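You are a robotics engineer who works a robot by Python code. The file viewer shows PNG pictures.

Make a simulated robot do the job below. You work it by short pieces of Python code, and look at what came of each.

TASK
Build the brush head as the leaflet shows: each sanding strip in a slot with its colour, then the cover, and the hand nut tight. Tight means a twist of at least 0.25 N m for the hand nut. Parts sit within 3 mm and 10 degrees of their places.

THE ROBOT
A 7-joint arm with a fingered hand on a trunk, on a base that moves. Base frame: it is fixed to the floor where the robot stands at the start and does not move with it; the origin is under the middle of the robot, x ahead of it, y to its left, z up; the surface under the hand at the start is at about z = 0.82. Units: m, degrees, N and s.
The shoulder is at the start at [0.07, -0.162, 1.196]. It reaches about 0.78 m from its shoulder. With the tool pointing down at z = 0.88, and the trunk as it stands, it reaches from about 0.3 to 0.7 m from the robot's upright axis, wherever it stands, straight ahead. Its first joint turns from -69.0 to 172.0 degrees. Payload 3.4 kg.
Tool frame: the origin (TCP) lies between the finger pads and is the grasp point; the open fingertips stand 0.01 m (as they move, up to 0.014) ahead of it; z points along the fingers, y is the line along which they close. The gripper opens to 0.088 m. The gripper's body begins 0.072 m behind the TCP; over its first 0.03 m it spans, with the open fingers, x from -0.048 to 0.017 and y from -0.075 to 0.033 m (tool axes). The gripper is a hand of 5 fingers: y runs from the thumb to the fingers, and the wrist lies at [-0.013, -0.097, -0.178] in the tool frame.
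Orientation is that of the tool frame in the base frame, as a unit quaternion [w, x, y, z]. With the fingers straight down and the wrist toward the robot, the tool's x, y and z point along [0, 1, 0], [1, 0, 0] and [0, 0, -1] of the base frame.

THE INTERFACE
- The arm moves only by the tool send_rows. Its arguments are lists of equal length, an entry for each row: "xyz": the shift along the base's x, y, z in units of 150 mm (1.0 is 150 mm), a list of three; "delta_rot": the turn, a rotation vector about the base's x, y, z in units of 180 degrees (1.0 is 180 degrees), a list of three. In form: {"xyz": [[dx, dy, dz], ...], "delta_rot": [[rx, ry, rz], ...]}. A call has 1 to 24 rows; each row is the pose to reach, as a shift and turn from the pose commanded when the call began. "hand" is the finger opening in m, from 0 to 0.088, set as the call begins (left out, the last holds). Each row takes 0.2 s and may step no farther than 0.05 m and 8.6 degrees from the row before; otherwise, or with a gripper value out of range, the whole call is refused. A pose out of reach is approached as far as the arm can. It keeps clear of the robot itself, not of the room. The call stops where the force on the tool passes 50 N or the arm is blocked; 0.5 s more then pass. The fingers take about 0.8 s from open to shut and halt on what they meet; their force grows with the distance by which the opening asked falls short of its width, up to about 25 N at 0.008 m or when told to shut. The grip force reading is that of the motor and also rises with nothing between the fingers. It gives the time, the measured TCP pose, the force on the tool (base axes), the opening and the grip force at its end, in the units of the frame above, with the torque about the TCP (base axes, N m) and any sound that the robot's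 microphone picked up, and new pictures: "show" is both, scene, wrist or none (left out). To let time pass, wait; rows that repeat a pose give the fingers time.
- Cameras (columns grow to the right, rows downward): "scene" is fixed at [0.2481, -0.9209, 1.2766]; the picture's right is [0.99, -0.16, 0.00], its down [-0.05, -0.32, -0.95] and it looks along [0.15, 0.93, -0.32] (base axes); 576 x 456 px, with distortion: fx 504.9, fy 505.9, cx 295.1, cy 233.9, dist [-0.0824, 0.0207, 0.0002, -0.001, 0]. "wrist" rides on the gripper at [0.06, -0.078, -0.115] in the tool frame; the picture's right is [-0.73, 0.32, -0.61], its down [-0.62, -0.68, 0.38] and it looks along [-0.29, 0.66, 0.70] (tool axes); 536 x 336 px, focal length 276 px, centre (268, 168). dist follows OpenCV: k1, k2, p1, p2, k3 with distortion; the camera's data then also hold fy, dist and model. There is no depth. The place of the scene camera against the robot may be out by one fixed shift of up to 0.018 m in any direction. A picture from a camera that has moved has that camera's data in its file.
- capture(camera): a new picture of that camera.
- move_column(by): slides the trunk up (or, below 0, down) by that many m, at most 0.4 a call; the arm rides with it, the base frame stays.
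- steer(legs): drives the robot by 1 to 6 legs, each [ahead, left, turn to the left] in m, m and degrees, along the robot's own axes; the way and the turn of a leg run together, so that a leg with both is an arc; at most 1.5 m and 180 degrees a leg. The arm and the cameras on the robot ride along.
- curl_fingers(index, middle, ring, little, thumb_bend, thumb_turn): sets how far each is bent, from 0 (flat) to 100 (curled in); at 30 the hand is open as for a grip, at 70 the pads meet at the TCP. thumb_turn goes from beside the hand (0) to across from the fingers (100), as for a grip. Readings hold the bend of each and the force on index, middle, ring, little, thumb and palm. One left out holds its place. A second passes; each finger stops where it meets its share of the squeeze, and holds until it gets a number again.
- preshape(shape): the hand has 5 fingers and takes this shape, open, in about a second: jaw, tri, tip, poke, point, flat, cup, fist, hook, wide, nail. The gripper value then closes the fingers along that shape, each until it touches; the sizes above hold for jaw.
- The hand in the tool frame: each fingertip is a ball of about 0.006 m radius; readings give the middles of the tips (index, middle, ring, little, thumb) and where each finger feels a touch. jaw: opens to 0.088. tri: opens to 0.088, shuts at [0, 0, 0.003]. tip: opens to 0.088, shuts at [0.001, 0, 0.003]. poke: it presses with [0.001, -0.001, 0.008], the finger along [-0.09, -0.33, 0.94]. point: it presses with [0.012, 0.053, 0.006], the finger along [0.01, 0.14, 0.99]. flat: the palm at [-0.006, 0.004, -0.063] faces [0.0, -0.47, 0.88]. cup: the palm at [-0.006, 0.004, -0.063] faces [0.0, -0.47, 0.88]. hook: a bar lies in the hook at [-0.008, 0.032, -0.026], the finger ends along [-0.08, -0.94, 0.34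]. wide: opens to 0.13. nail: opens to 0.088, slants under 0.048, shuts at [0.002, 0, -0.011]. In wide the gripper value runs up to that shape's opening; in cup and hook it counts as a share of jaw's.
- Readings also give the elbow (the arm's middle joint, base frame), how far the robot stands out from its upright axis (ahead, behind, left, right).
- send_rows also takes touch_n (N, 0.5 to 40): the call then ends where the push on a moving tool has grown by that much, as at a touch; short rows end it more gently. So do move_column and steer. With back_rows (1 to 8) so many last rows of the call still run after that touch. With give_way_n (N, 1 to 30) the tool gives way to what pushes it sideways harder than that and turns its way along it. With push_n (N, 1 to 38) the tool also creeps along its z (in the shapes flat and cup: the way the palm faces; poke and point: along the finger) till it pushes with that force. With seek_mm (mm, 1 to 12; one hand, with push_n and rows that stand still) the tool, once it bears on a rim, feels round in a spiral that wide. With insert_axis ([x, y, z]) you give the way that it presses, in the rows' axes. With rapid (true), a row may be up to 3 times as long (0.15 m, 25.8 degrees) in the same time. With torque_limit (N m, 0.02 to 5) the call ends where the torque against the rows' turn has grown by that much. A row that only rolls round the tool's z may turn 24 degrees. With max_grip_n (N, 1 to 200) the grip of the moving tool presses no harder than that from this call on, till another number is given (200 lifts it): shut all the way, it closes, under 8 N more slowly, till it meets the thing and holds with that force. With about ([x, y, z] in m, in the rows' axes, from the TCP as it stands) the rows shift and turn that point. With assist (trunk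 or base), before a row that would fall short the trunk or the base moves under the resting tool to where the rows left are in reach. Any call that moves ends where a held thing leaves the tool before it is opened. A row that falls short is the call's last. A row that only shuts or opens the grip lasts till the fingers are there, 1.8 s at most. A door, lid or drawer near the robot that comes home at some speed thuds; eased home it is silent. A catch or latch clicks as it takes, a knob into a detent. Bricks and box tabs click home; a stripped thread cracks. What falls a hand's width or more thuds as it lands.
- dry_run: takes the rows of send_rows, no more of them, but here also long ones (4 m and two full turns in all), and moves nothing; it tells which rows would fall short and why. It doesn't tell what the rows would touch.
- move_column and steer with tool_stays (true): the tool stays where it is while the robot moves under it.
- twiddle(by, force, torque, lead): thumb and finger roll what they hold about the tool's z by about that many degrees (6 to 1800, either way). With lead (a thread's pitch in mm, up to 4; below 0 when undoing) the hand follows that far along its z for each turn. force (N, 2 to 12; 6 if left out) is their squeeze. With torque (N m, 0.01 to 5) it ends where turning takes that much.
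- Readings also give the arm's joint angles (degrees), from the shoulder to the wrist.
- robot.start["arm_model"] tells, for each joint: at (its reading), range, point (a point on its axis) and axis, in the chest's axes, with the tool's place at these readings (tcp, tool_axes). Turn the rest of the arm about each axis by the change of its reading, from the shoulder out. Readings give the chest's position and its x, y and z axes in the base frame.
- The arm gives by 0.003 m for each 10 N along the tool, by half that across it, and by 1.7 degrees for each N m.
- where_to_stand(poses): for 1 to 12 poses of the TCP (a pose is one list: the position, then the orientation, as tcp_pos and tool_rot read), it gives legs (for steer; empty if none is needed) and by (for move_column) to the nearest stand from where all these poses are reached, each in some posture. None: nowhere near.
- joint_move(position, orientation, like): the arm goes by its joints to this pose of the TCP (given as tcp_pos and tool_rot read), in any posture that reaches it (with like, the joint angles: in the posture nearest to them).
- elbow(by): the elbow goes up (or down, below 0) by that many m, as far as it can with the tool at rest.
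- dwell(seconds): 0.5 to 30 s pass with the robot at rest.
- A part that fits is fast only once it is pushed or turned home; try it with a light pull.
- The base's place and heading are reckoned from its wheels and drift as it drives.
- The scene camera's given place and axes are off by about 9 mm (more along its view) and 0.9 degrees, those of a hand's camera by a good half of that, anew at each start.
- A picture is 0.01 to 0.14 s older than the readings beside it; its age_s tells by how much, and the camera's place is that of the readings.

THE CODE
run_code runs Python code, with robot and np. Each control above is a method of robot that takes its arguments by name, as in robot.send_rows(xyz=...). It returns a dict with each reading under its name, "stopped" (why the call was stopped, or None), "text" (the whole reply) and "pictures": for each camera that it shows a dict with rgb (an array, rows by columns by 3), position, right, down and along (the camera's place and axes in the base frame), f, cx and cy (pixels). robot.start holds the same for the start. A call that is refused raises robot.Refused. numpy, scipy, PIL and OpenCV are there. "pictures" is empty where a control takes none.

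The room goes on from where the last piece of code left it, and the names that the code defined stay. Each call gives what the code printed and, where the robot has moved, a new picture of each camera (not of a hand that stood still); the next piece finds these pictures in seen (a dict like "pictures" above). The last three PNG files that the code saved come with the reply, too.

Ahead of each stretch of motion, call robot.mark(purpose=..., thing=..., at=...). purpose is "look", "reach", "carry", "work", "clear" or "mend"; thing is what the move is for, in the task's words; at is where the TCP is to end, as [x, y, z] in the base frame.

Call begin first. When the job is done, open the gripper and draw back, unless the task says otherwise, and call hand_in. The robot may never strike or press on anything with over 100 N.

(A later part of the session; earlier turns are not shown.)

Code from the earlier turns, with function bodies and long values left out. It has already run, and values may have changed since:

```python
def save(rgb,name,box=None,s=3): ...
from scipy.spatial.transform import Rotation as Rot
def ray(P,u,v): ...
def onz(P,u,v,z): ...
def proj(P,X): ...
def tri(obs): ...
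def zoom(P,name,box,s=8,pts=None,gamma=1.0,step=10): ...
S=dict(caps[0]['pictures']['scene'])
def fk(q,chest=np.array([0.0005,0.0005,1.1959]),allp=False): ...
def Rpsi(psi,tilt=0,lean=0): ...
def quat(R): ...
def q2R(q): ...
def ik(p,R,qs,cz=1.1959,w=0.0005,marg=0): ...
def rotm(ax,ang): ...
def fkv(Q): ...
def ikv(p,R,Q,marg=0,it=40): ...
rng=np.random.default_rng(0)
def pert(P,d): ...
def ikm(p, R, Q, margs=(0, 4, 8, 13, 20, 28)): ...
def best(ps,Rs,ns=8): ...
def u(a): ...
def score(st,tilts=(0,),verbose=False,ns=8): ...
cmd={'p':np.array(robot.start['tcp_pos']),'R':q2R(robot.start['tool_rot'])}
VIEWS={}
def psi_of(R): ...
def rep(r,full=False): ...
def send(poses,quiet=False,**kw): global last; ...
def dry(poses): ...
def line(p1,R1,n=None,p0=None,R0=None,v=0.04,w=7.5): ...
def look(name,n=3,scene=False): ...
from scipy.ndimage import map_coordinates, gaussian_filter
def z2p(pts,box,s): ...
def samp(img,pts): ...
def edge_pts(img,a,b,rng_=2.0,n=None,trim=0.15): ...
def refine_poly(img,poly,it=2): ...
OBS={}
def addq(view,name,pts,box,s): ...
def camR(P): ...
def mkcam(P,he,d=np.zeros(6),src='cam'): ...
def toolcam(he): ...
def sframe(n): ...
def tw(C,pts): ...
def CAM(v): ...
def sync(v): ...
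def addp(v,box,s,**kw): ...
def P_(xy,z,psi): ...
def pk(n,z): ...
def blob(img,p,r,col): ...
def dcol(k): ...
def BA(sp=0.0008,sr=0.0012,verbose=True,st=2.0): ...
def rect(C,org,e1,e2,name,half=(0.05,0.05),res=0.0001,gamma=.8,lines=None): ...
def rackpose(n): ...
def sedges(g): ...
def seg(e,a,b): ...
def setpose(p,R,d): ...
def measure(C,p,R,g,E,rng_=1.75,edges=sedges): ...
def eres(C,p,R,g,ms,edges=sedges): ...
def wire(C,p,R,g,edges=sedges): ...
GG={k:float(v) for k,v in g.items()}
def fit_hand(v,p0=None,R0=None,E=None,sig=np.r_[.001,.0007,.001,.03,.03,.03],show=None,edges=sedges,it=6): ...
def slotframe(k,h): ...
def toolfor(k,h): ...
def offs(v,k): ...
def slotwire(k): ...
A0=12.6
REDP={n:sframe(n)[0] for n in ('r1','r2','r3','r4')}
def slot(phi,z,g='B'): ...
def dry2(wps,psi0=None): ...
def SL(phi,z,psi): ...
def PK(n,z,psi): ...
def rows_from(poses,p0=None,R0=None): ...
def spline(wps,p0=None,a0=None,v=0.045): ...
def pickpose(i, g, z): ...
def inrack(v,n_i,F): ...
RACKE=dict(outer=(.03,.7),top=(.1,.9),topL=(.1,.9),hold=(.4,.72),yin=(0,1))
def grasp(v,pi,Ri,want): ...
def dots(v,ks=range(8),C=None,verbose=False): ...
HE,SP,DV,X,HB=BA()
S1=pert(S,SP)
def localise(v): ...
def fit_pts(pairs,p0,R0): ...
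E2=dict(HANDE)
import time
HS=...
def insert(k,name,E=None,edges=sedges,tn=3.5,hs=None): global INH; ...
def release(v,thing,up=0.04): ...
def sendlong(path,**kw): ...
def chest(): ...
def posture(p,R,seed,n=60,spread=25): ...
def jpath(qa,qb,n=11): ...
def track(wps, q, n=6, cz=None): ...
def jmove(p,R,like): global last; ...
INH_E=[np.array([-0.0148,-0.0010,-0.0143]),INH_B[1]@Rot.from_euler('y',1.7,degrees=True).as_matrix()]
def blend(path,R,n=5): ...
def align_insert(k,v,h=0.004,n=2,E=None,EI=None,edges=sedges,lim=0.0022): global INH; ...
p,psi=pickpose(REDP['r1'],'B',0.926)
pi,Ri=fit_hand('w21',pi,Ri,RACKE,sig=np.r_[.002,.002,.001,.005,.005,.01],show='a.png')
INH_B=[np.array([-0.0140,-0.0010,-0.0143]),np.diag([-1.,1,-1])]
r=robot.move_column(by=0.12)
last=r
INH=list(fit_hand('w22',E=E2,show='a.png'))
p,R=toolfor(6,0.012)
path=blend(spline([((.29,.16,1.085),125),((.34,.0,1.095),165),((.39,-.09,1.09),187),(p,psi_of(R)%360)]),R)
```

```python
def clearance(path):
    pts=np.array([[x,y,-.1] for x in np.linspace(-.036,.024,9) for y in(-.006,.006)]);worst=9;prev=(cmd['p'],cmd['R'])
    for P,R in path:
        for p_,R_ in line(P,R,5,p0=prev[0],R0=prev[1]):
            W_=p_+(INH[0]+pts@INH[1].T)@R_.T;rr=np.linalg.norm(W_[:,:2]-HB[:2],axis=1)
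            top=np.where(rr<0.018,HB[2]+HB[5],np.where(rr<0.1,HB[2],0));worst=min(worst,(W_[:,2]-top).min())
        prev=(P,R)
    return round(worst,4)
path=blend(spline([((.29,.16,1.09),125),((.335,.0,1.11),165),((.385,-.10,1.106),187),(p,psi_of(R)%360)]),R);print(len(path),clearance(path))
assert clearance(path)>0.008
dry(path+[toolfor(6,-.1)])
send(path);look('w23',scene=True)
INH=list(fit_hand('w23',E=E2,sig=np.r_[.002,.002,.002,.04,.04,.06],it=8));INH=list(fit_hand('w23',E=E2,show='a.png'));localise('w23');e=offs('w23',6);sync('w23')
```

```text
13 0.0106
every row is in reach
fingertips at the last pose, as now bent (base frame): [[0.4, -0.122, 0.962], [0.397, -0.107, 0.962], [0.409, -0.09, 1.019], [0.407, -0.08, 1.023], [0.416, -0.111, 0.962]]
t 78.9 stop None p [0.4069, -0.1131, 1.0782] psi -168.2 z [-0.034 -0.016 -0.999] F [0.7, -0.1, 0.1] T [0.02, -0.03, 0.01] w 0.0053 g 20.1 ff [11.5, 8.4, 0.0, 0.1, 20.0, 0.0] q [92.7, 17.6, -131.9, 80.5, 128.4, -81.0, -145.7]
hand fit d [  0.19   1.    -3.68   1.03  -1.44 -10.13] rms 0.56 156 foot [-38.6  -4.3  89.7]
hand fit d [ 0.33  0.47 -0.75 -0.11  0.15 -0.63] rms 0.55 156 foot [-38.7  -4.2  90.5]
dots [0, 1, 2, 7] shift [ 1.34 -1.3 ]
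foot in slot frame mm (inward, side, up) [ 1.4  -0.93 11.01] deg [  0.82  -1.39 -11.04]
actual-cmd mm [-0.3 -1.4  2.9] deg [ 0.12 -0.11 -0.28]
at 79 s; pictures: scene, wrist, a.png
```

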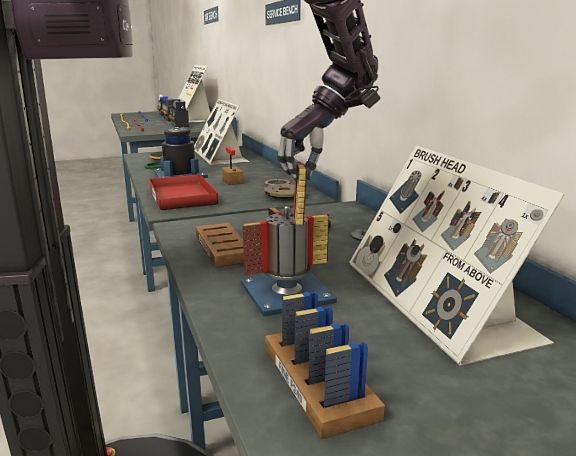

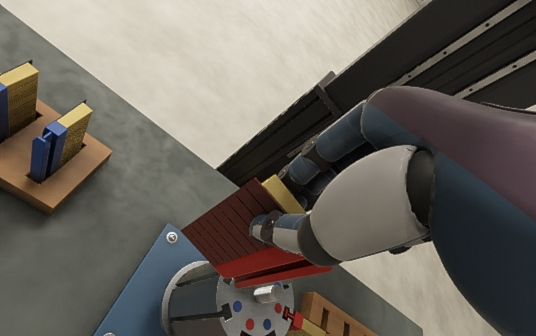

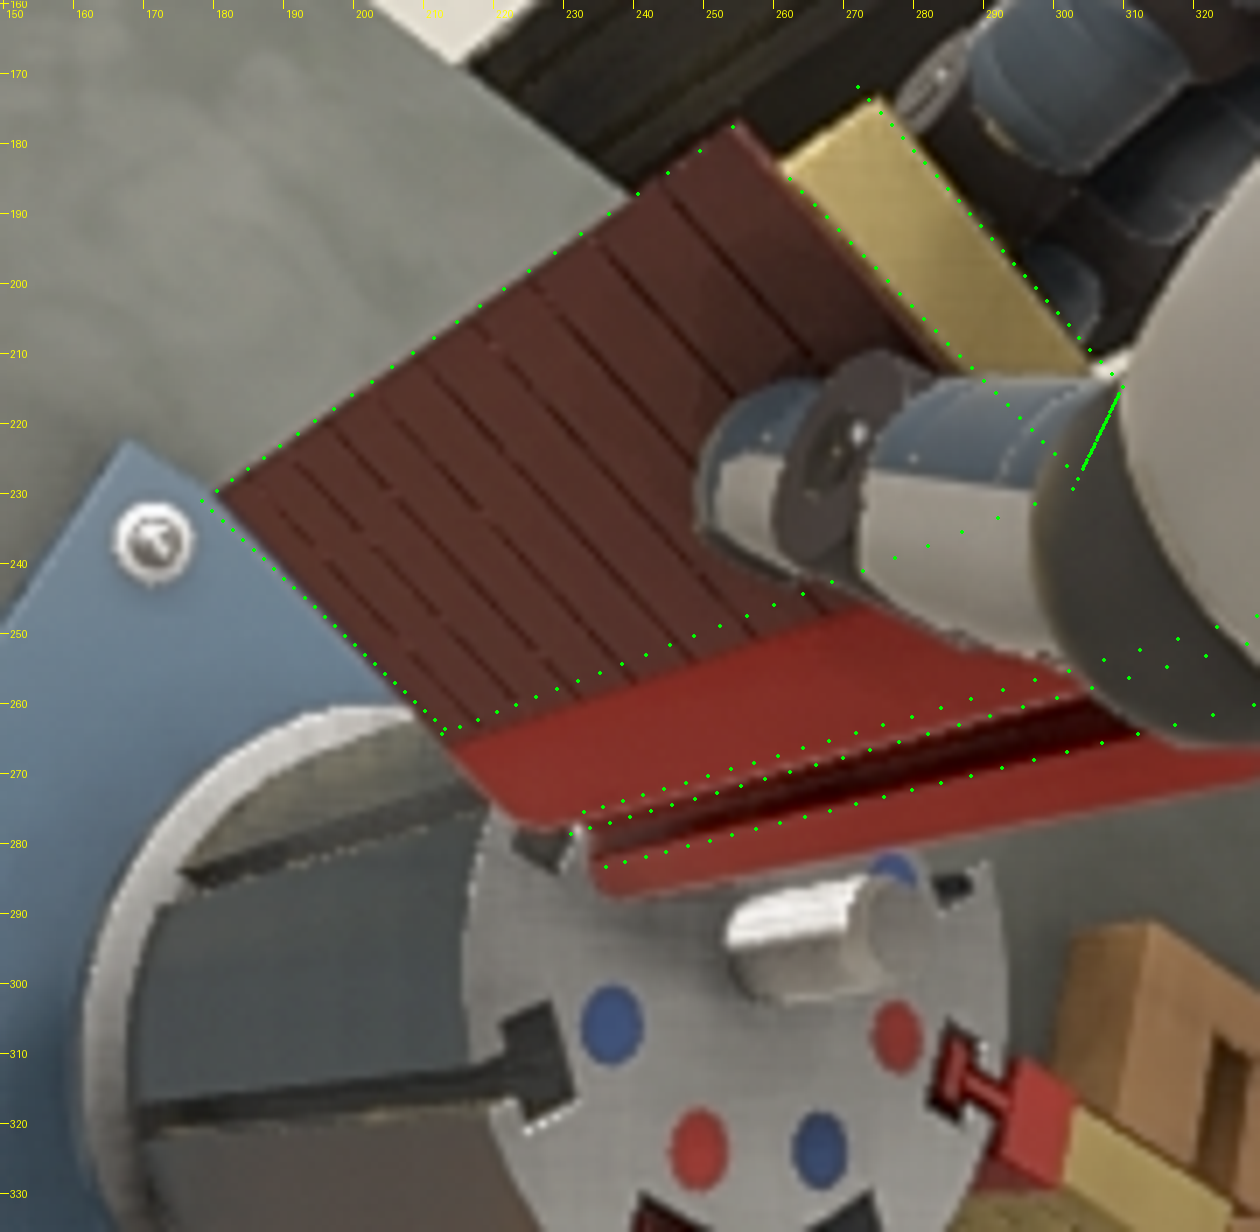

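```python
def robust_hand(v,E=None,edges=sedges,base=None,show=None):
    import io,contextlib
    E=E or E2;T=toolcam(HE);T['rgb']=VIEWS[v]['rgb'];base=base or INH_B;img=gaussian_filter(T['rgb'].astype(float),(0.7,0.7,0))
    ed=edges(GG);P3=np.concatenate([np.linspace(*seg(ed[k],a,b),14) for k,(a,b) in E.items()]);D3=np.concatenate([np.tile(np.diff(np.array(ed[k],float),axis=0),(14,1)) for k in E])
    gp=base[1].T@(np.array([0,base[0][1],0.003])-base[0])
    def pose(d):
        R=base[1]@Rot.from_rotvec(d[3:]).as_matrix();return base[0]+base[1]@(gp+d[:3])-R@gp,R
    def sc(d,w=1.2):
        p,R=pose(d);a=proj(T,p+P3@R.T);b=proj(T,p+(P3+0.01*D3)@R.T);t=b-a;t/=np.linalg.norm(t,axis=1)[:,None];n=np.c_[-t[:,1],t[:,0]]
        I=[np.stack([map_coordinates(img[...,c],(a+s*w*n).T[::-1],order=1) for c in range(3)],1) for s in(-1,1)]
        return np.minimum(np.linalg.norm(I[0]-I[1],axis=1),45).mean()
    sg=np.r_[.0015,.0012,.0015,.035,.035,.12];Dd=rng.normal(0,1,(2500,6))*sg;s=np.array([sc(d,2.0) for d in Dd]);res=[]
    for i in np.argsort(-s)[:14]:
        with contextlib.redirect_stdout(io.StringIO()):
            try: p,R=fit_hand(v,*pose(Dd[i]),E,sig=np.r_[.002,.002,.002,.05,.05,.1],edges=edges,it=6)
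            except Exception: continue
        d=np.r_[base[1].T@(p+R@gp-base[0])-gp,Rot.from_matrix(base[1].T@R).as_rotvec()];res.append((sc(d),p,R))
    s,p,R=max(res,key=lambda r:r[0]);p,R=fit_hand(v,p,R,E,edges=edges,show=show)
    print('score %.1f'%s,'in hand',(p*1000).round(1),'deg',np.degrees(Rot.from_matrix(base[1].T@R).as_rotvec()).round(1));return [p,R]
t=time.time();INH=robust_hand('w23',show='a.png');print(time.time()-t);e=offs('w23',6);print(last['text'])
```

```text
hand fit d [ 0.02  0.05 -0.07 -0.02  0.   -0.05] rms 0.16 160 foot [-37.9  -9.2  85.5]
score 38.6 in hand [-12.7  -3.8 -13.5] deg [  0.3  -2.7 -14.7]
2.4432077407836914
foot in slot frame mm (inward, side, up) [ 0.57 -6.09 15.83] deg [  2.4   -1.93 -15.44]
time_s: 78.9
tcp_pos: [0.4069, -0.1131, 1.0782]
tool_rot: [0.017, 0.776, -0.631, -0.008]
contact_force: [0.7, -0.1, 0.1]
wrist_torque: [0.02, -0.03, 0.01]
gripper_width: 0.0053
grip_force: 20.1
shape: tri
bend: [67.0, 70.0, 100.0, 100.0, 67.0, 100.0]
finger forces: [11.5, 8.4, 0.0, 0.1, 20.0, 0.0]
fingertips: [[0.004, 0.0089, 0.0025], [-0.0079, 0.0072, 0.001], [-0.0214, -0.0041, -0.0551], [-0.0302, -0.0043, -0.0597], [0.0023, -0.0096, 0.0016]]
touch: [[0.0047, 0.0064, 0.003], [-0.008, 0.0045, 0.0019], -, -, [0.0009, -0.0059, 0.0028]]
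joint angles: [92.7, 17.6, -131.9, 80.5, 128.4, -81.0, -145.7]
elbow: [0.3686, -0.2364, 1.4159]
joints allow a turn about the tool's z of: [110.0, -50.0]
trunk travel left (down, up): [-0.906, 0.034]
robot x, y, heading: [-0.0001, -0.0039, 0.1]
stands out: [0.566, 0.261, 0.261, 0.313]
chest position: [0.0021, -0.0015, 1.4209]
chest axes: [[1.0, 0.0, -0.0011], [0.0, 1.0, 0.0013], [0.0011, -0.0013, 1.0]]
at 79 s; pictures: a.png
```

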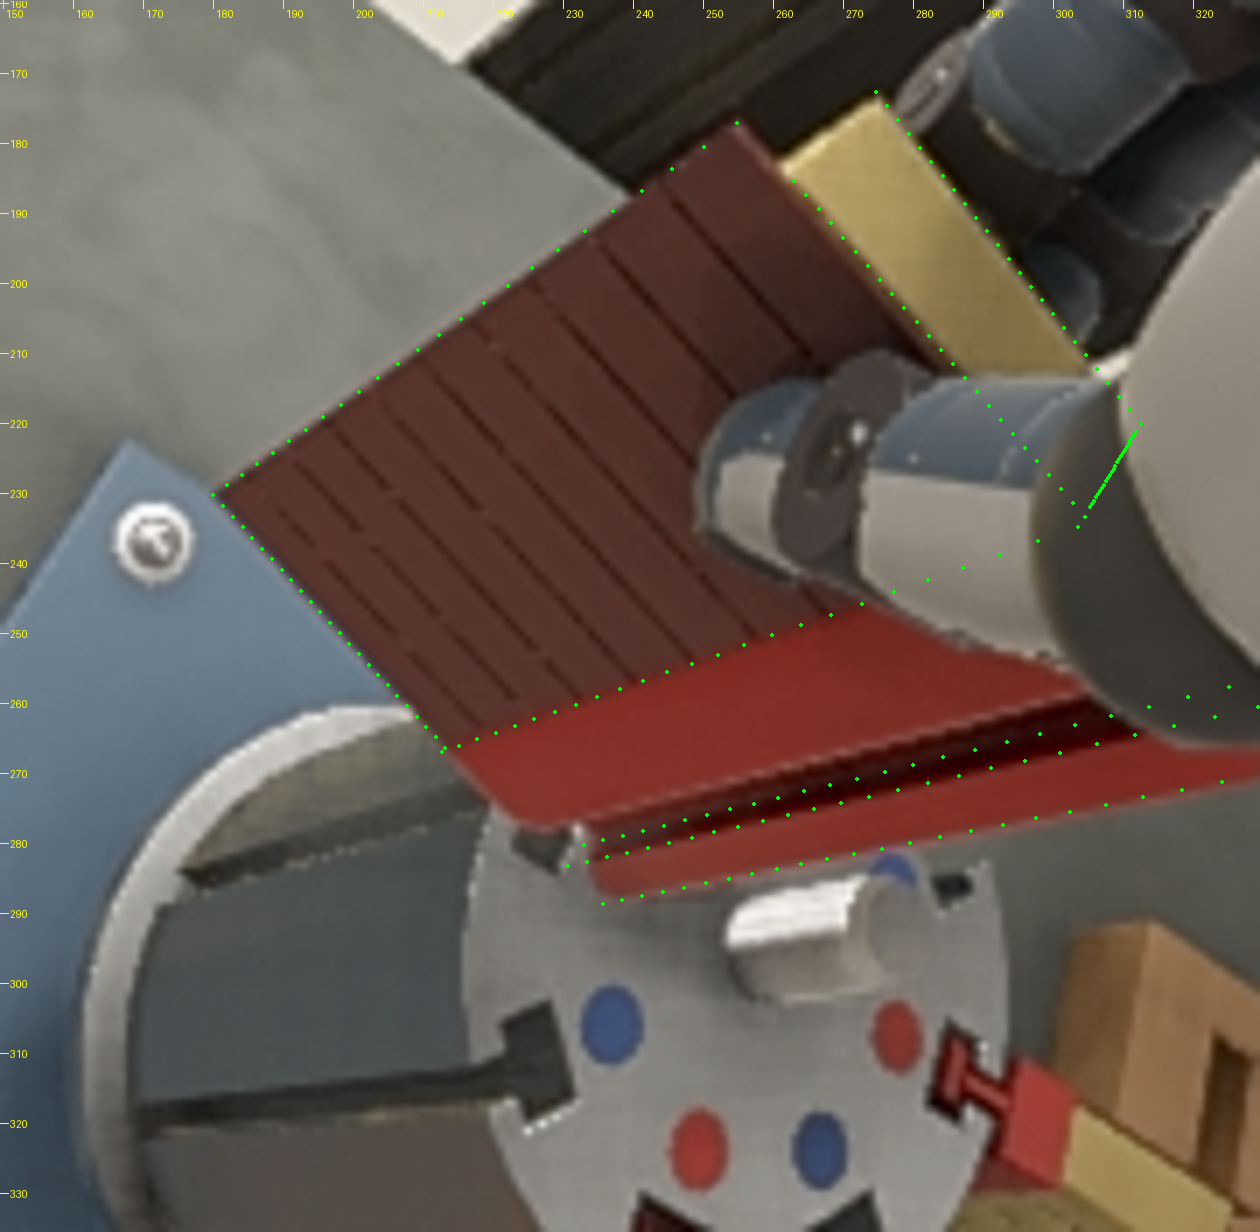

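```python
p,R=toolfor(6,0.013);path=line(p,R,6)[:3];dry(line(p,R,6)+[toolfor(6,-.1)])
r=send(path,max_grip_n=10);print(r['fingertips']);look('w24')
INH=robust_hand('w24',show='a.png');localise('w24');e=offs('w24',6)
```

```text
every row is in reach
fingertips at the last pose, as now bent (base frame): [[0.401, -0.119, 0.959], [0.397, -0.107, 0.959], [0.4, -0.088, 1.016], [0.395, -0.079, 1.019], [0.417, -0.108, 0.959]]
t 80.0 stop None p [0.4085, -0.114, 1.0768] psi -160.5 z [-0.008 -0.036 -0.999] F [0.5, -0.6, 0.2] T [0.0, -0.05, 0.04] w 0.0061 g 10.1 ff [4.6, 5.2, 0.1, 0.0, 9.8, 0.1] q [92.9, 15.6, -132.4, 82.0, 124.1, -81.6, -147.9]
[[0.0059, 0.0082, 0.0031], [-0.0084, 0.0089, 0.003], [-0.0214, -0.0041, -0.0551], [-0.0302, -0.0043, -0.0597], [-0.0014, -0.0111, 0.0034]]
hand fit d [ 0.09  0.1  -0.14 -0.04  0.02 -0.05] rms 0.26 176 foot [-34.8   0.2  88. ]
score 42.6 in hand [-14.5   0.5 -12.2] deg [-0.9  0.5  3.7]
dots [2, 4, 6, 7] shift [ 1.19 -0.54]
foot in slot frame mm (inward, side, up) [-4.42  5.63 10.12] deg [ 0.26  2.2  10.73]
at 80 s; pictures: scene, wrist, a.png
```

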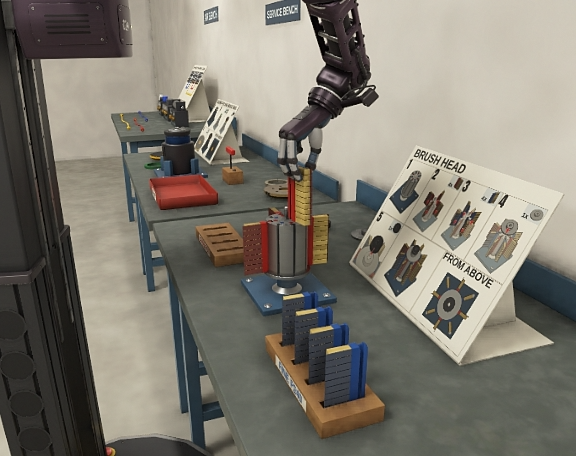

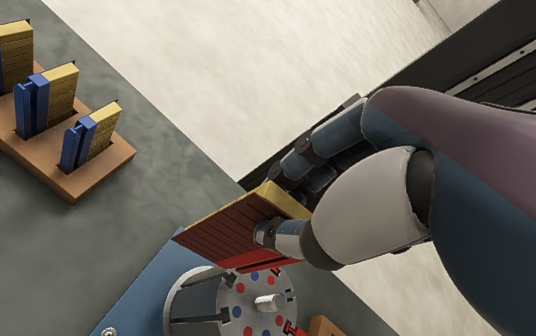

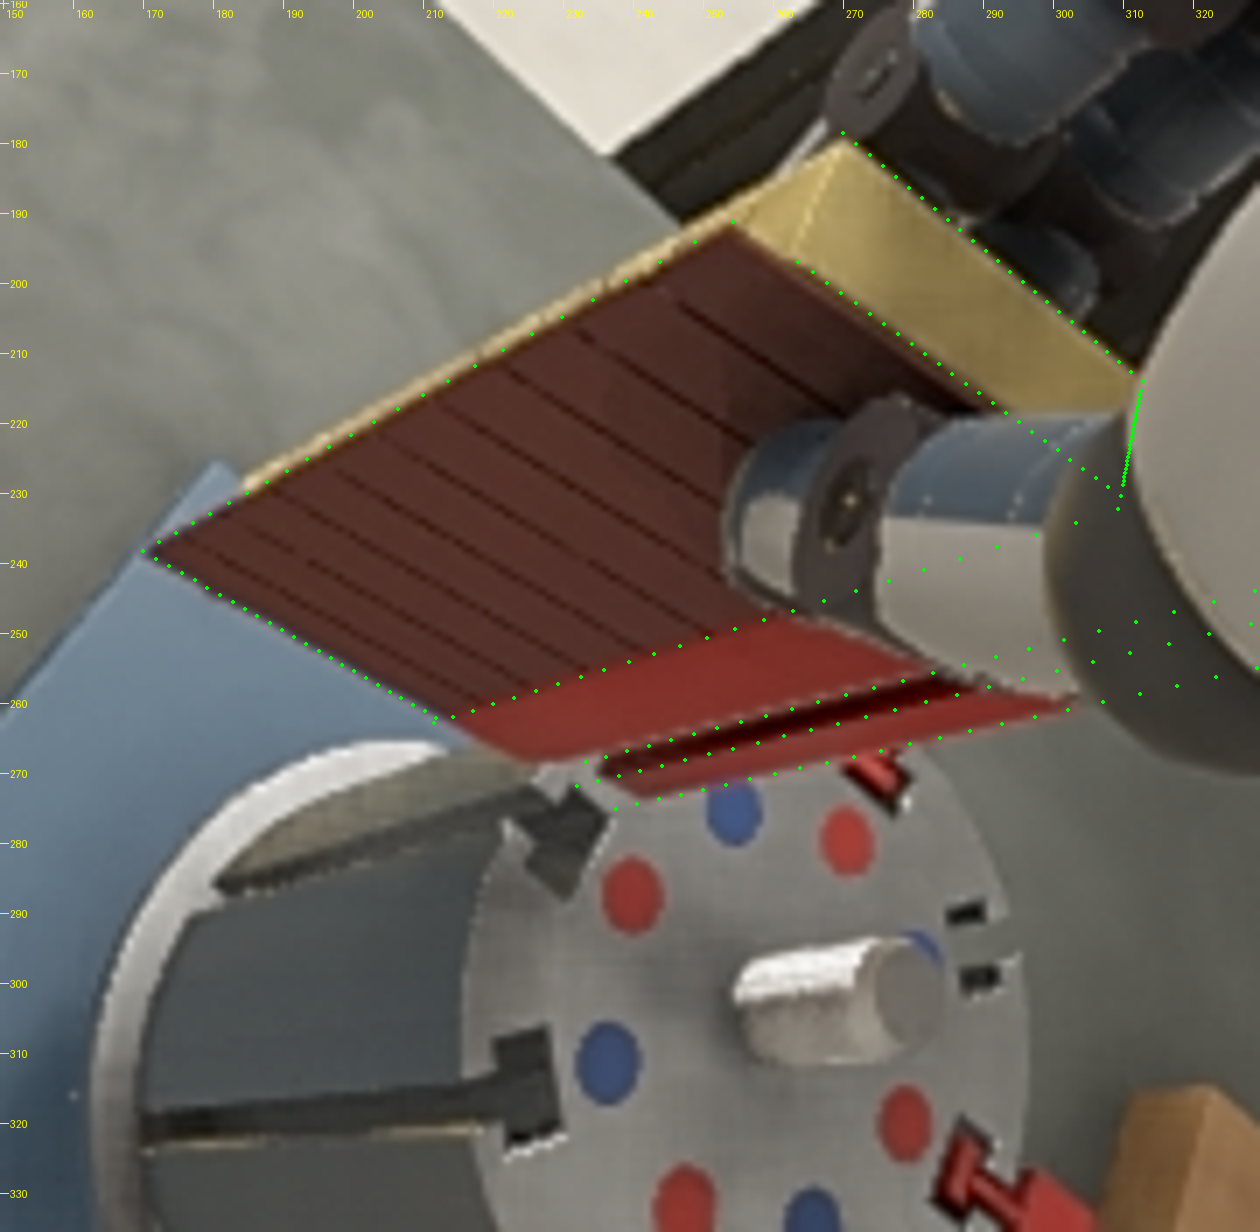

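```python
sync('w24')
def align_insert(k,v,h=0.004,n=2,E=None,EI=None,edges=sedges,lim=0.0022,base=None,go=True):
    global INH
    send(line(*toolfor(k,h),n=n));look(v);old=INH
    INH=robust_hand(v,E,edges,base,show='c.png');ch=np.degrees(Rot.from_matrix(old[1].T@INH[1]).magnitude());print('turned in hand by %.1f'%ch)
    localise(v);e=offs(v,k);sync(v)
    if go and np.linalg.norm(e[:2])<lim and e[2]>0.0005 and ch<2:
        e=insert(k,v+'i',E=EI,edges=edges,hs=[max(0.0025,e[2]-0.002)]+HS);zoom(VIEWS[v+'is'],'b.png',(235,170,345,290),9,gamma=.8)
    return e
align_insert(6,'w25',h=0.007,n=4)
```

```text
actual-cmd mm [ 0.9 -0.2 -2. ] deg [-0.28  0.19  0.04]
t 81.3 stop None p [0.4068, -0.1116, 1.0695] psi -171.2 z [-0.011  0.009 -1.   ] F [0.2, 0.0, 0.7] T [0.02, -0.01, 0.02] w 0.0052 g 9.7 ff [4.7, 5.1, 0.0, 0.0, 9.8, 0.0] q [90.6, 18.8, -131.2, 80.2, 127.5, -77.7, -144.2]
hand fit d [ 0.11  0.12 -0.17 -0.04  0.03 -0.06] rms 0.26 177 foot [-34.8   1.1  88.2]
score 42.8 in hand [-14.3   0.4 -12. ] deg [-0.4  0.4  4.2]
turned in hand by 0.7
dots [0, 1, 2, 7] shift [-0.13 -1.99]
foot in slot frame mm (inward, side, up) [1.21 0.36 5.71] deg [ 0.05 -0.29  0.36]
actual-cmd mm [-0.4  0.8 -1.2] deg [ 0.28 -0.39 -0.17]
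t 87.2 stop stopped in row 19: the force on the tool changed by as much as was asked; the commanded pose now lies on the row's line, as far along as the tool got p [0.4057, -0.1108, 0.9633] psi -171.7 z [-0.015  0.005 -1.   ] F [-0.7, 2.8, 1.3] T [-0.01, -0.02, 0.01] w 0.0045 g 10.4 ff [5.1, 5.0, 0.1, 0.1, 10.2, 0.0] q [72.7, 12.6, -128.9, 58.5, 121.7, -76.6, -151.9]
hand fit d [ 0.01  0.3   0.19 -0.53 -0.7  -0.69] rms 0.15 101 foot [-36.1   0.4  87.7]
foot in slot frame mm (inward, side, up) [   0.79    1.01 -101.27] deg [-0.24 -0.6  -0.7 ]
at 87 s; pictures: scene, wrist, c.png, a.png, b.png
```

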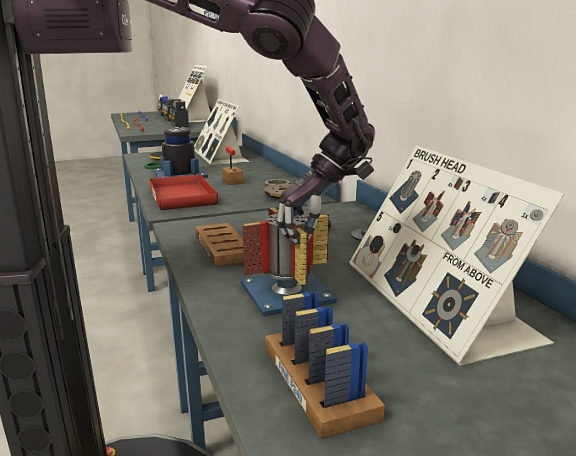

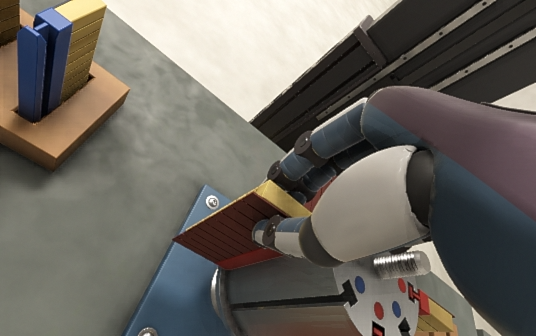

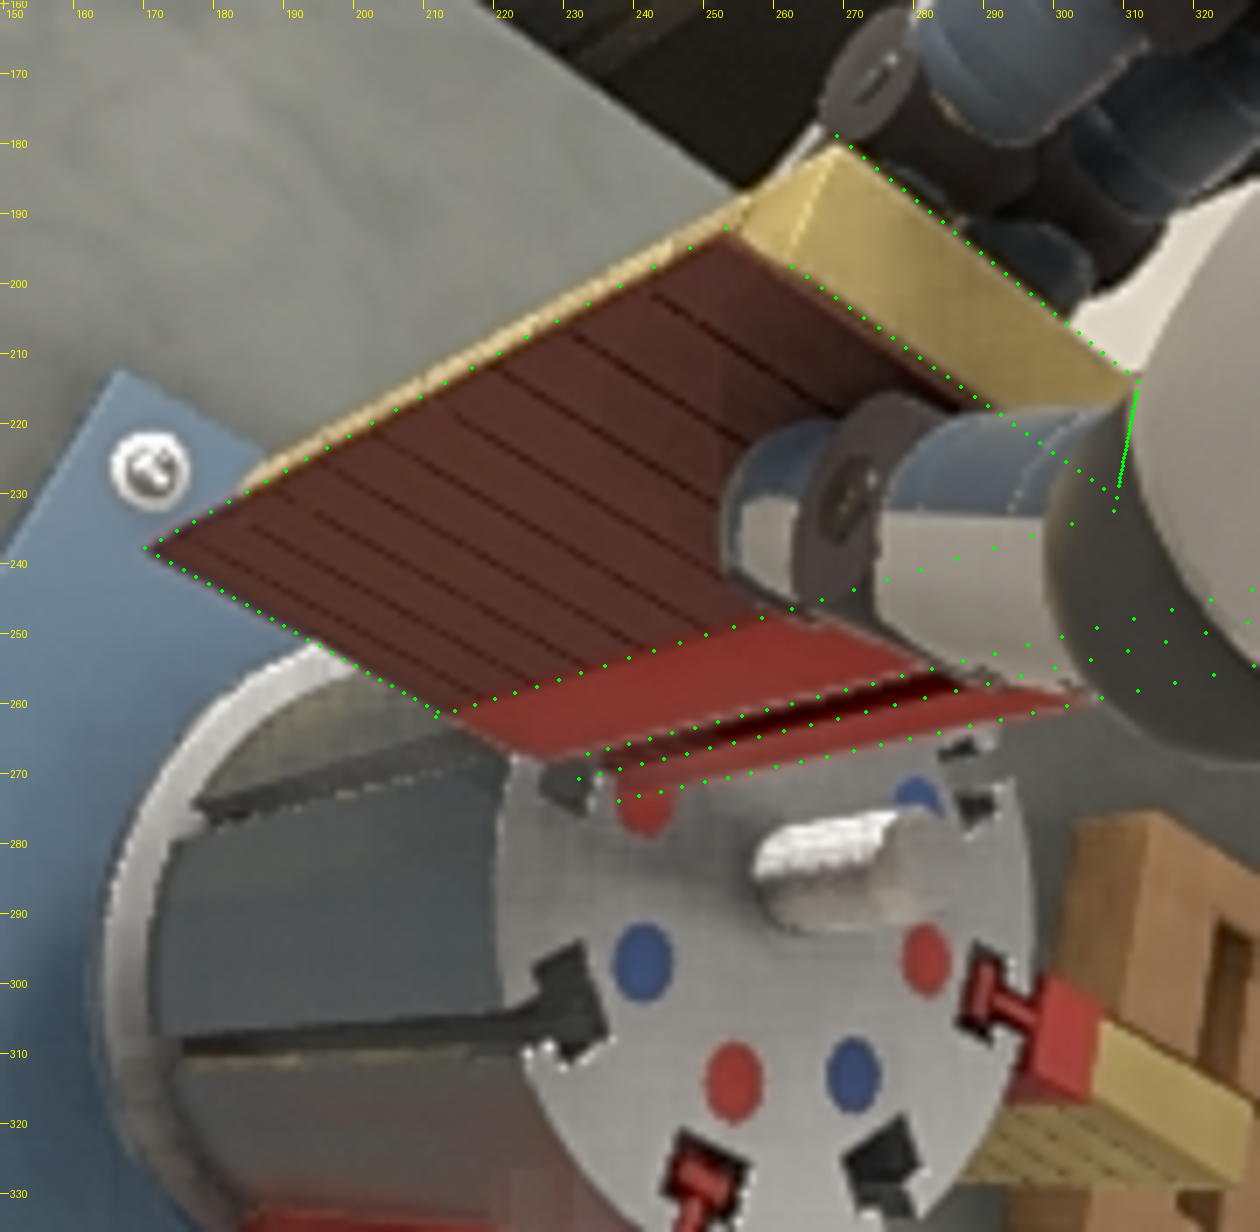

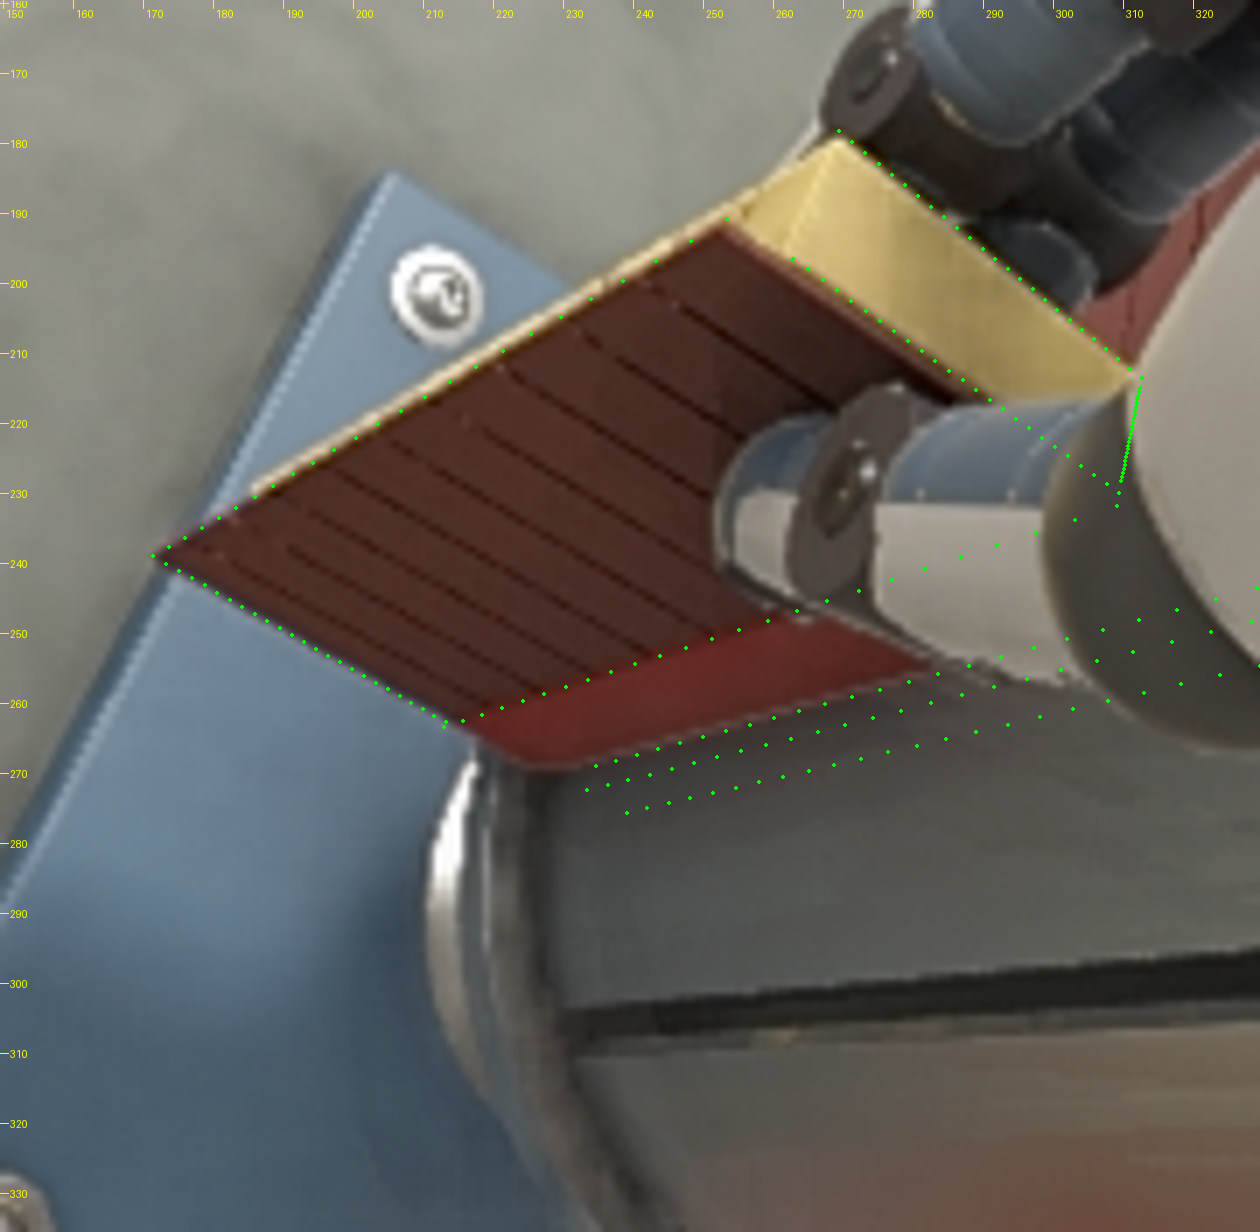

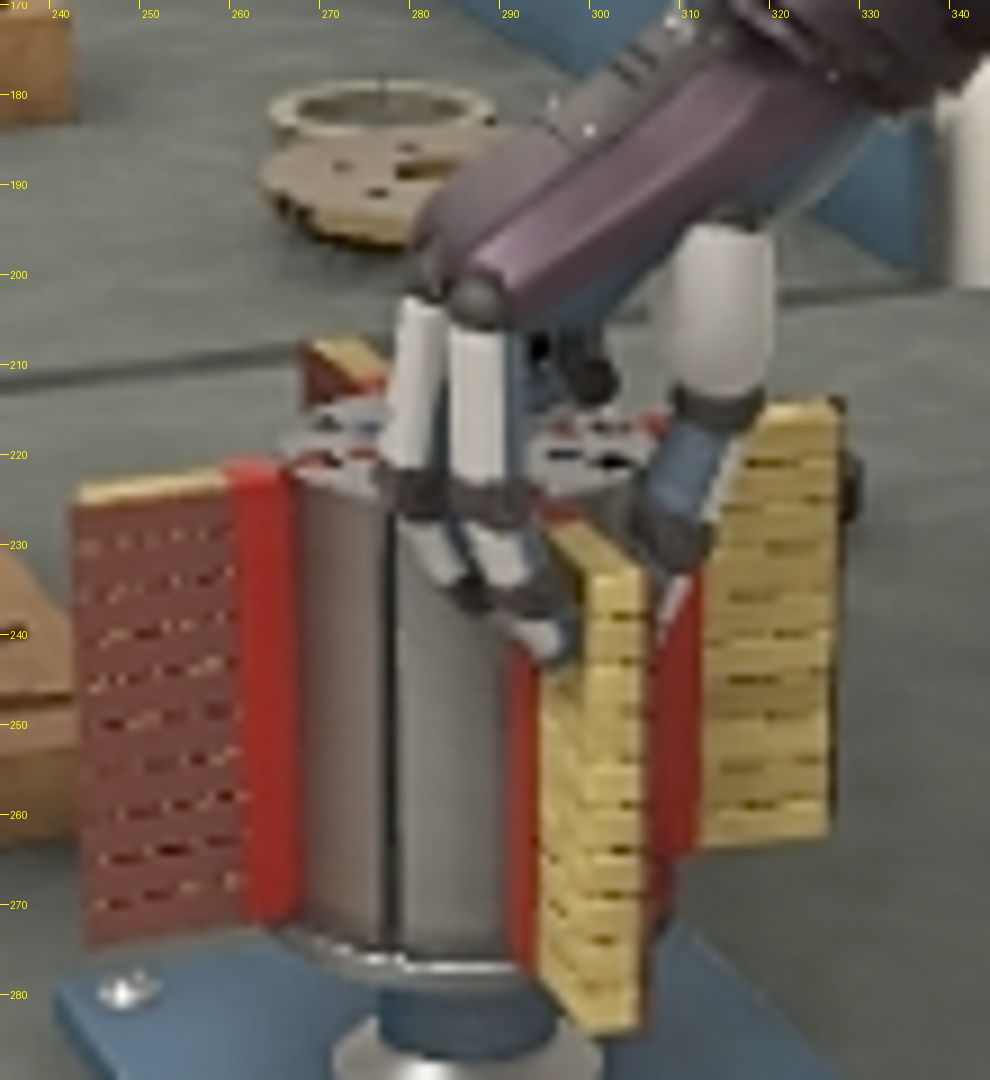

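```python
F0=np.c_[np.r_[u(A0),0],np.r_[u(A0+90),0],[0,0,1]]
BL=[onz(S1,*p,0.926) for p in ((302.8,295),(316.7,309.8),(331.7,327),(349.5,346.3))];print(np.array(BL))
corn=np.array([[0,.0048,0],[0,-.0049,0],[-.0305,.0063,0],[-.0305,-.0049,0],[.011,.006,0],[.011,-.006,0]])
pts=np.concatenate([b+corn@F0.T for b in BL])
zoom(VIEWS['w24'],'a.png',(0,10,140,210),6,pts=proj(CAM('w24'),pts),gamma=.8)
zoom(S,'b.png',(275,285,375,365),12,pts=proj(S1,pts))
def BP(i,z,psi): return (np.r_[BL[i][:2]-.0135*u(A0),z],psi)
st=[(cmd['p']+[0,0,.045],188)]
dry2(st+[((.40,-.17,1.0),150),BP(0,.96,103),BP(0,.91,103),BP(0,1.04,103),SL(238,1.08,148),SL(238,.96,148),SL(238,1.0,148),BP(1,.96,103),BP(1,.91,103),BP(1,1.04,103),((.33,-.12,1.1),80),SL(148,1.08,58),SL(148,.96,58),SL(148,1.02,58),BP(2,.97,103),BP(2,.91,103),BP(2,1.04,103),((.44,-.12,1.1),40),SL(58,1.08,-32),SL(58,.96,-32),SL(58,1.02,-32),BP(3,.97,-77),BP(3,.91,-77)],psi0=188)
```

```text
[[ 0.3862 -0.2673  0.926 ]
 [ 0.3981 -0.3168  0.926 ]
 [ 0.4088 -0.3676  0.926 ]
 [ 0.4205 -0.418   0.926 ]]
would fall short: row 17, 20, 21, 22, 23, 24 (row 17: joint 3, 6 at its end (1 is at the shoulder); short by 0.012 m and 0.0 degrees; another posture of the arm reaches the last pose; with assist the robot looks for a place from which the rows are in reach)
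at 87 s; pictures: scene, wrist, a.png, b.png
```

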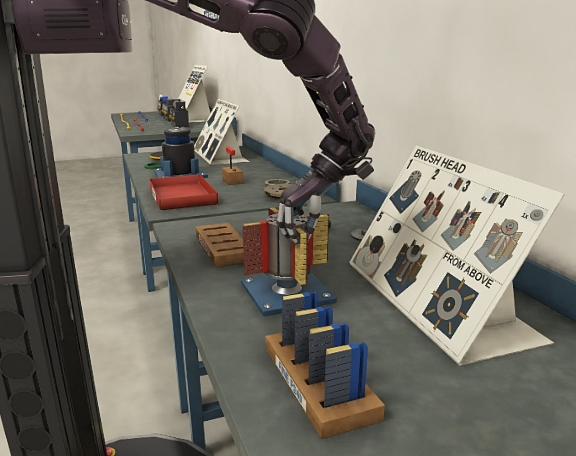

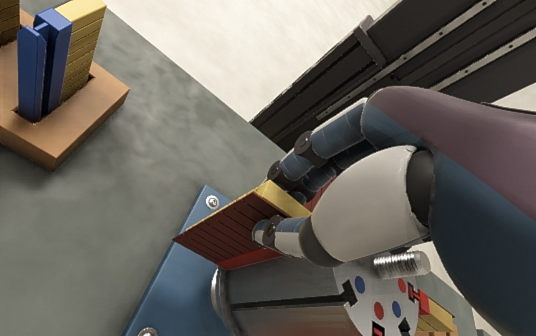

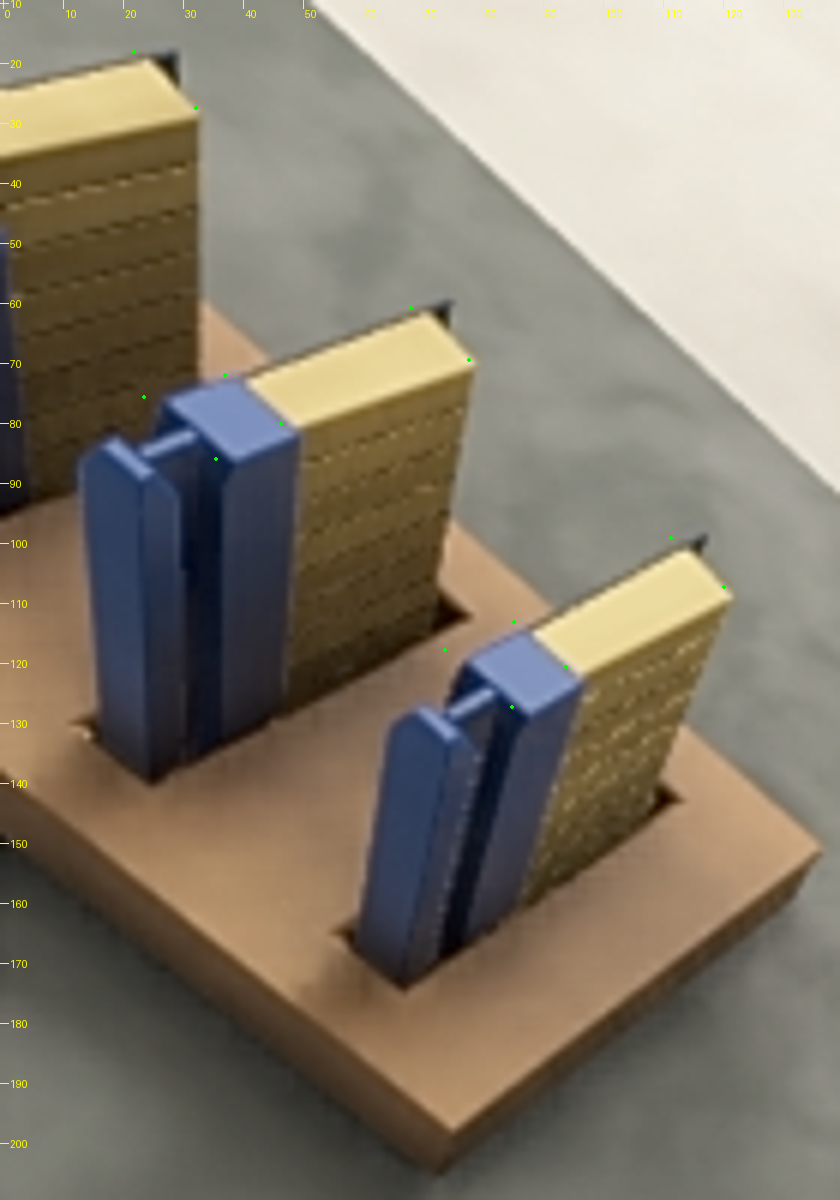

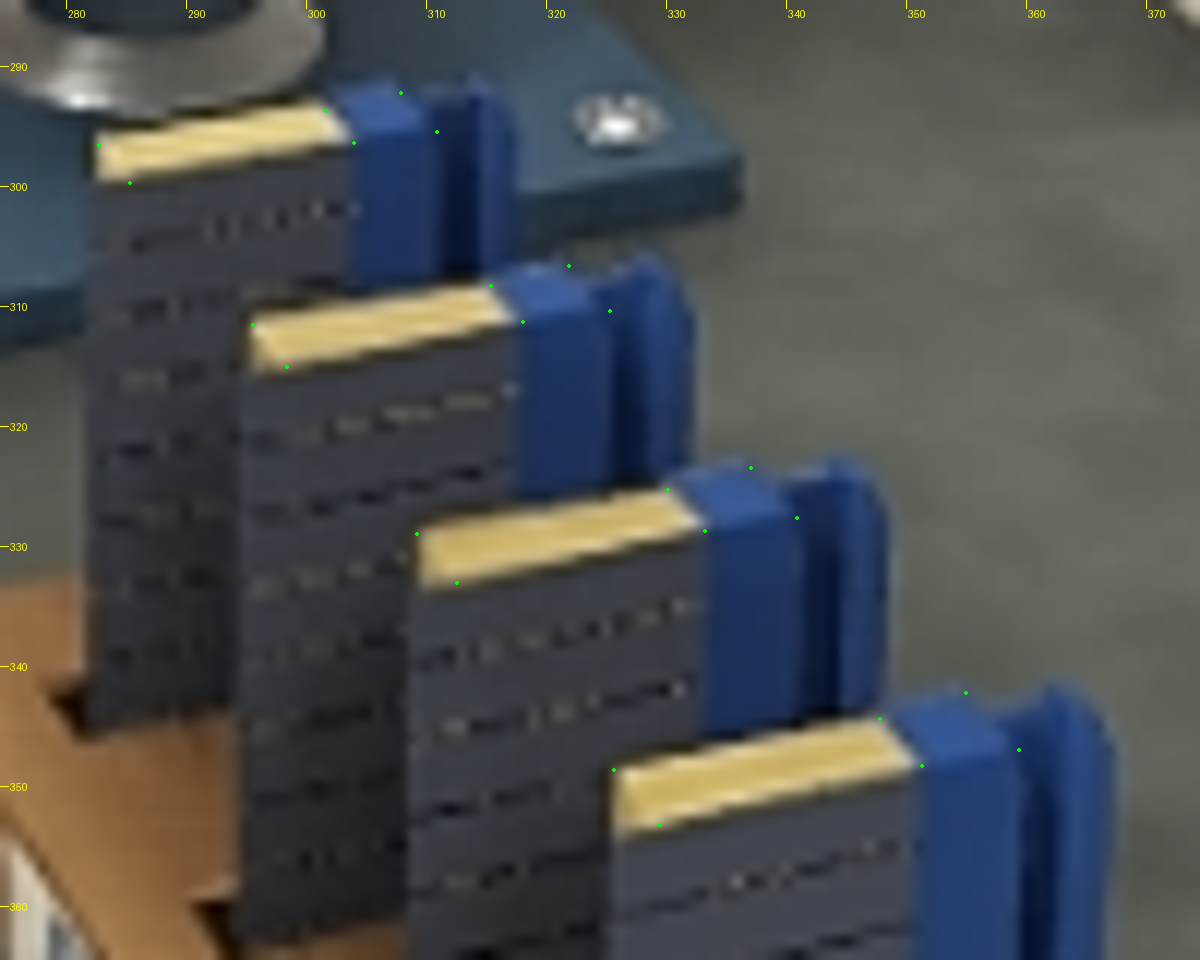

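```python
addq('w24','b1',[(733,596),(688,547),(532,630),(583,679)],(0,10),6)
addq('w24','b2',[(476,364),(430,312),(245,382),(300,428)],(0,10),6)
C=CAM('w24');BLo=[b.copy() for b in BL]
for j,n in enumerate(('b1','b2')):
    q=[onz(C,*OBS['w24',n+k],0.9262)-F0@c for k,c in zip(('iL','iR','oL','oR'),corn)];BL[j]=np.mean(q,0);print(BL[j],BL[j]-BLo[j],np.std(q,0))
for j in (2,3): BL[j]=BLo[j]+(BL[1]-BLo[1])*0.8
pre=st+[BP(0,.96,103),SL(238,.96,148),BP(1,.96,103),((.33,-.12,1.1),80),SL(148,.96,58),SL(148,1.02,58)]
for a,b in ((3,2),(2,3)):
    dry2(pre+[((.36,-.25,1.03),0),BP(a,.97,-77),BP(a,.91,-77),BP(a,1.04,-77),((.44,-.25,1.08),0),SL(-32,1.08,58),SL(-32,.96,58),SL(-32,1.02,58),((.44,-.25,1.02),0),BP(b,.97,-77),BP(b,.91,-77),BP(b,1.04,-77)],psi0=188)
dry2(pre+[((.36,-.25,1.03),0),BP(3,.97,-77),BP(3,.91,-77),BP(3,1.04,-77),((.44,-.25,1.08),0),((.46,-.1,1.1),80),SL(58,1.08,148),SL(58,.96,148)],psi0=188)
```

```text
w24 b1 0.71
w24 b2 0.35
[ 0.3855 -0.2648  0.9262] [-0.0007  0.0025  0.0002] [0.0005 0.0001 0.    ]
[ 0.3968 -0.3153  0.9262] [-0.0013  0.0015  0.0002] [0.0006 0.0002 0.    ]
every row is in reach
every row is in reach
every row is in reach
at 87 s; pictures: scene, wrist
```

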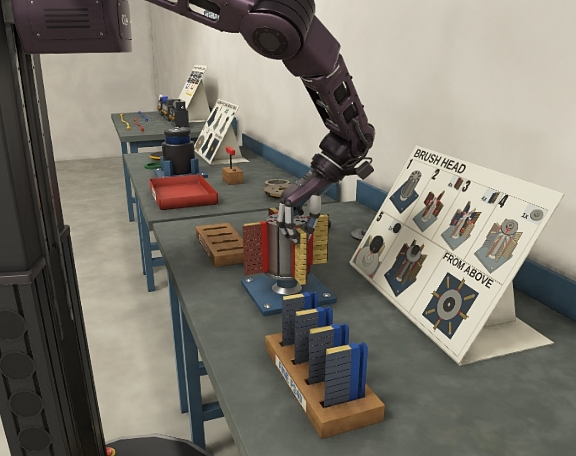

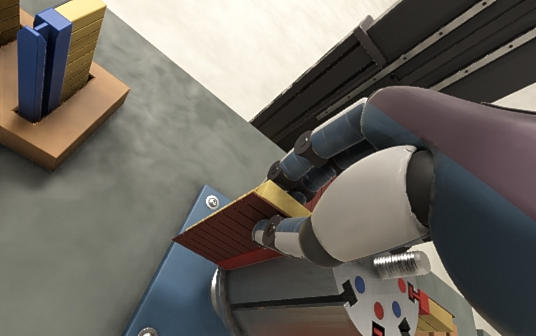

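```python
def release(v,thing,up=0.04,hand=0.028):
    sync(v);p0=cmd['p'].copy();R0=cmd['R'];a0=psi_of(R0)
    robot.mark(purpose='clear',thing=thing,at=(p0+[0,0,up]).tolist())
    return send([(p0,R0),(p0+[0,0,.012],R0),(p0+[0,0,up],R0 if np.degrees(Rot.from_matrix(R0@Rpsi(a0).T).magnitude())>8 else Rpsi(a0))],hand=hand)
release('w25i','red sanding strip',hand=0.03)
p,psi=pickpose(BL[0],'B',0.929)
robot.mark(purpose='reach',thing='blue sanding strip',at=[p[0],p[1],0.911])
path=spline([((0.395,-0.2,1.0),140),((p[0],p[1],0.962),psi),(p,psi)]);print(len(path))
r=send(path);print(r['elbow']);look('w26',scene=True)
pi,Ri=inrack('w26',BL[0],F0);print(pi)
pi,Ri=fit_hand('w26',pi,Ri,RACKE,sig=np.r_[.002,.002,.001,.005,.005,.01],show='a.png');print(pi)
```

```text
actual-cmd mm [-1.  -2.7 -0.2] deg [-0.09 -0.06  0.11]
t 89.2 stop None p [0.4074, -0.113, 1.0049] psi -171.6 z [ 0.001  0.002 -1.   ] F [0.1, 0.5, 0.9] T [-0.01, -0.02, 0.04] w 0.0297 g 0.1 ff [0.0, 0.0, 0.0, 0.0, 0.0, 0.0] q [79.1, 17.0, -127.5, 69.7, 120.5, -77.1, -146.2]
13
t 92.2 stop None p [0.3739, -0.2635, 0.9269] psi 102.9 z [-0.002 -0.004 -1.   ] F [0.6, 0.4, 0.0] T [0.03, 0.03, 0.0] w 0.0297 g 0.0 ff [0.1, 0.0, 0.0, 0.0, 0.0, 0.0] q [58.7, 51.9, -113.1, 68.6, 140.7, -46.4, -121.5]
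[0.2456, -0.3883, 1.3121]
[-0.0128 -0.004   0.0005]
hand fit d [ 0.24  0.43 -1.25 -0.17  0.85 -0.02] rms 0.27 91 foot [-33.1  -3.5 102. ]
[-0.0131 -0.0036  0.0017]
at 92 s; pictures: scene, wrist, a.png
```

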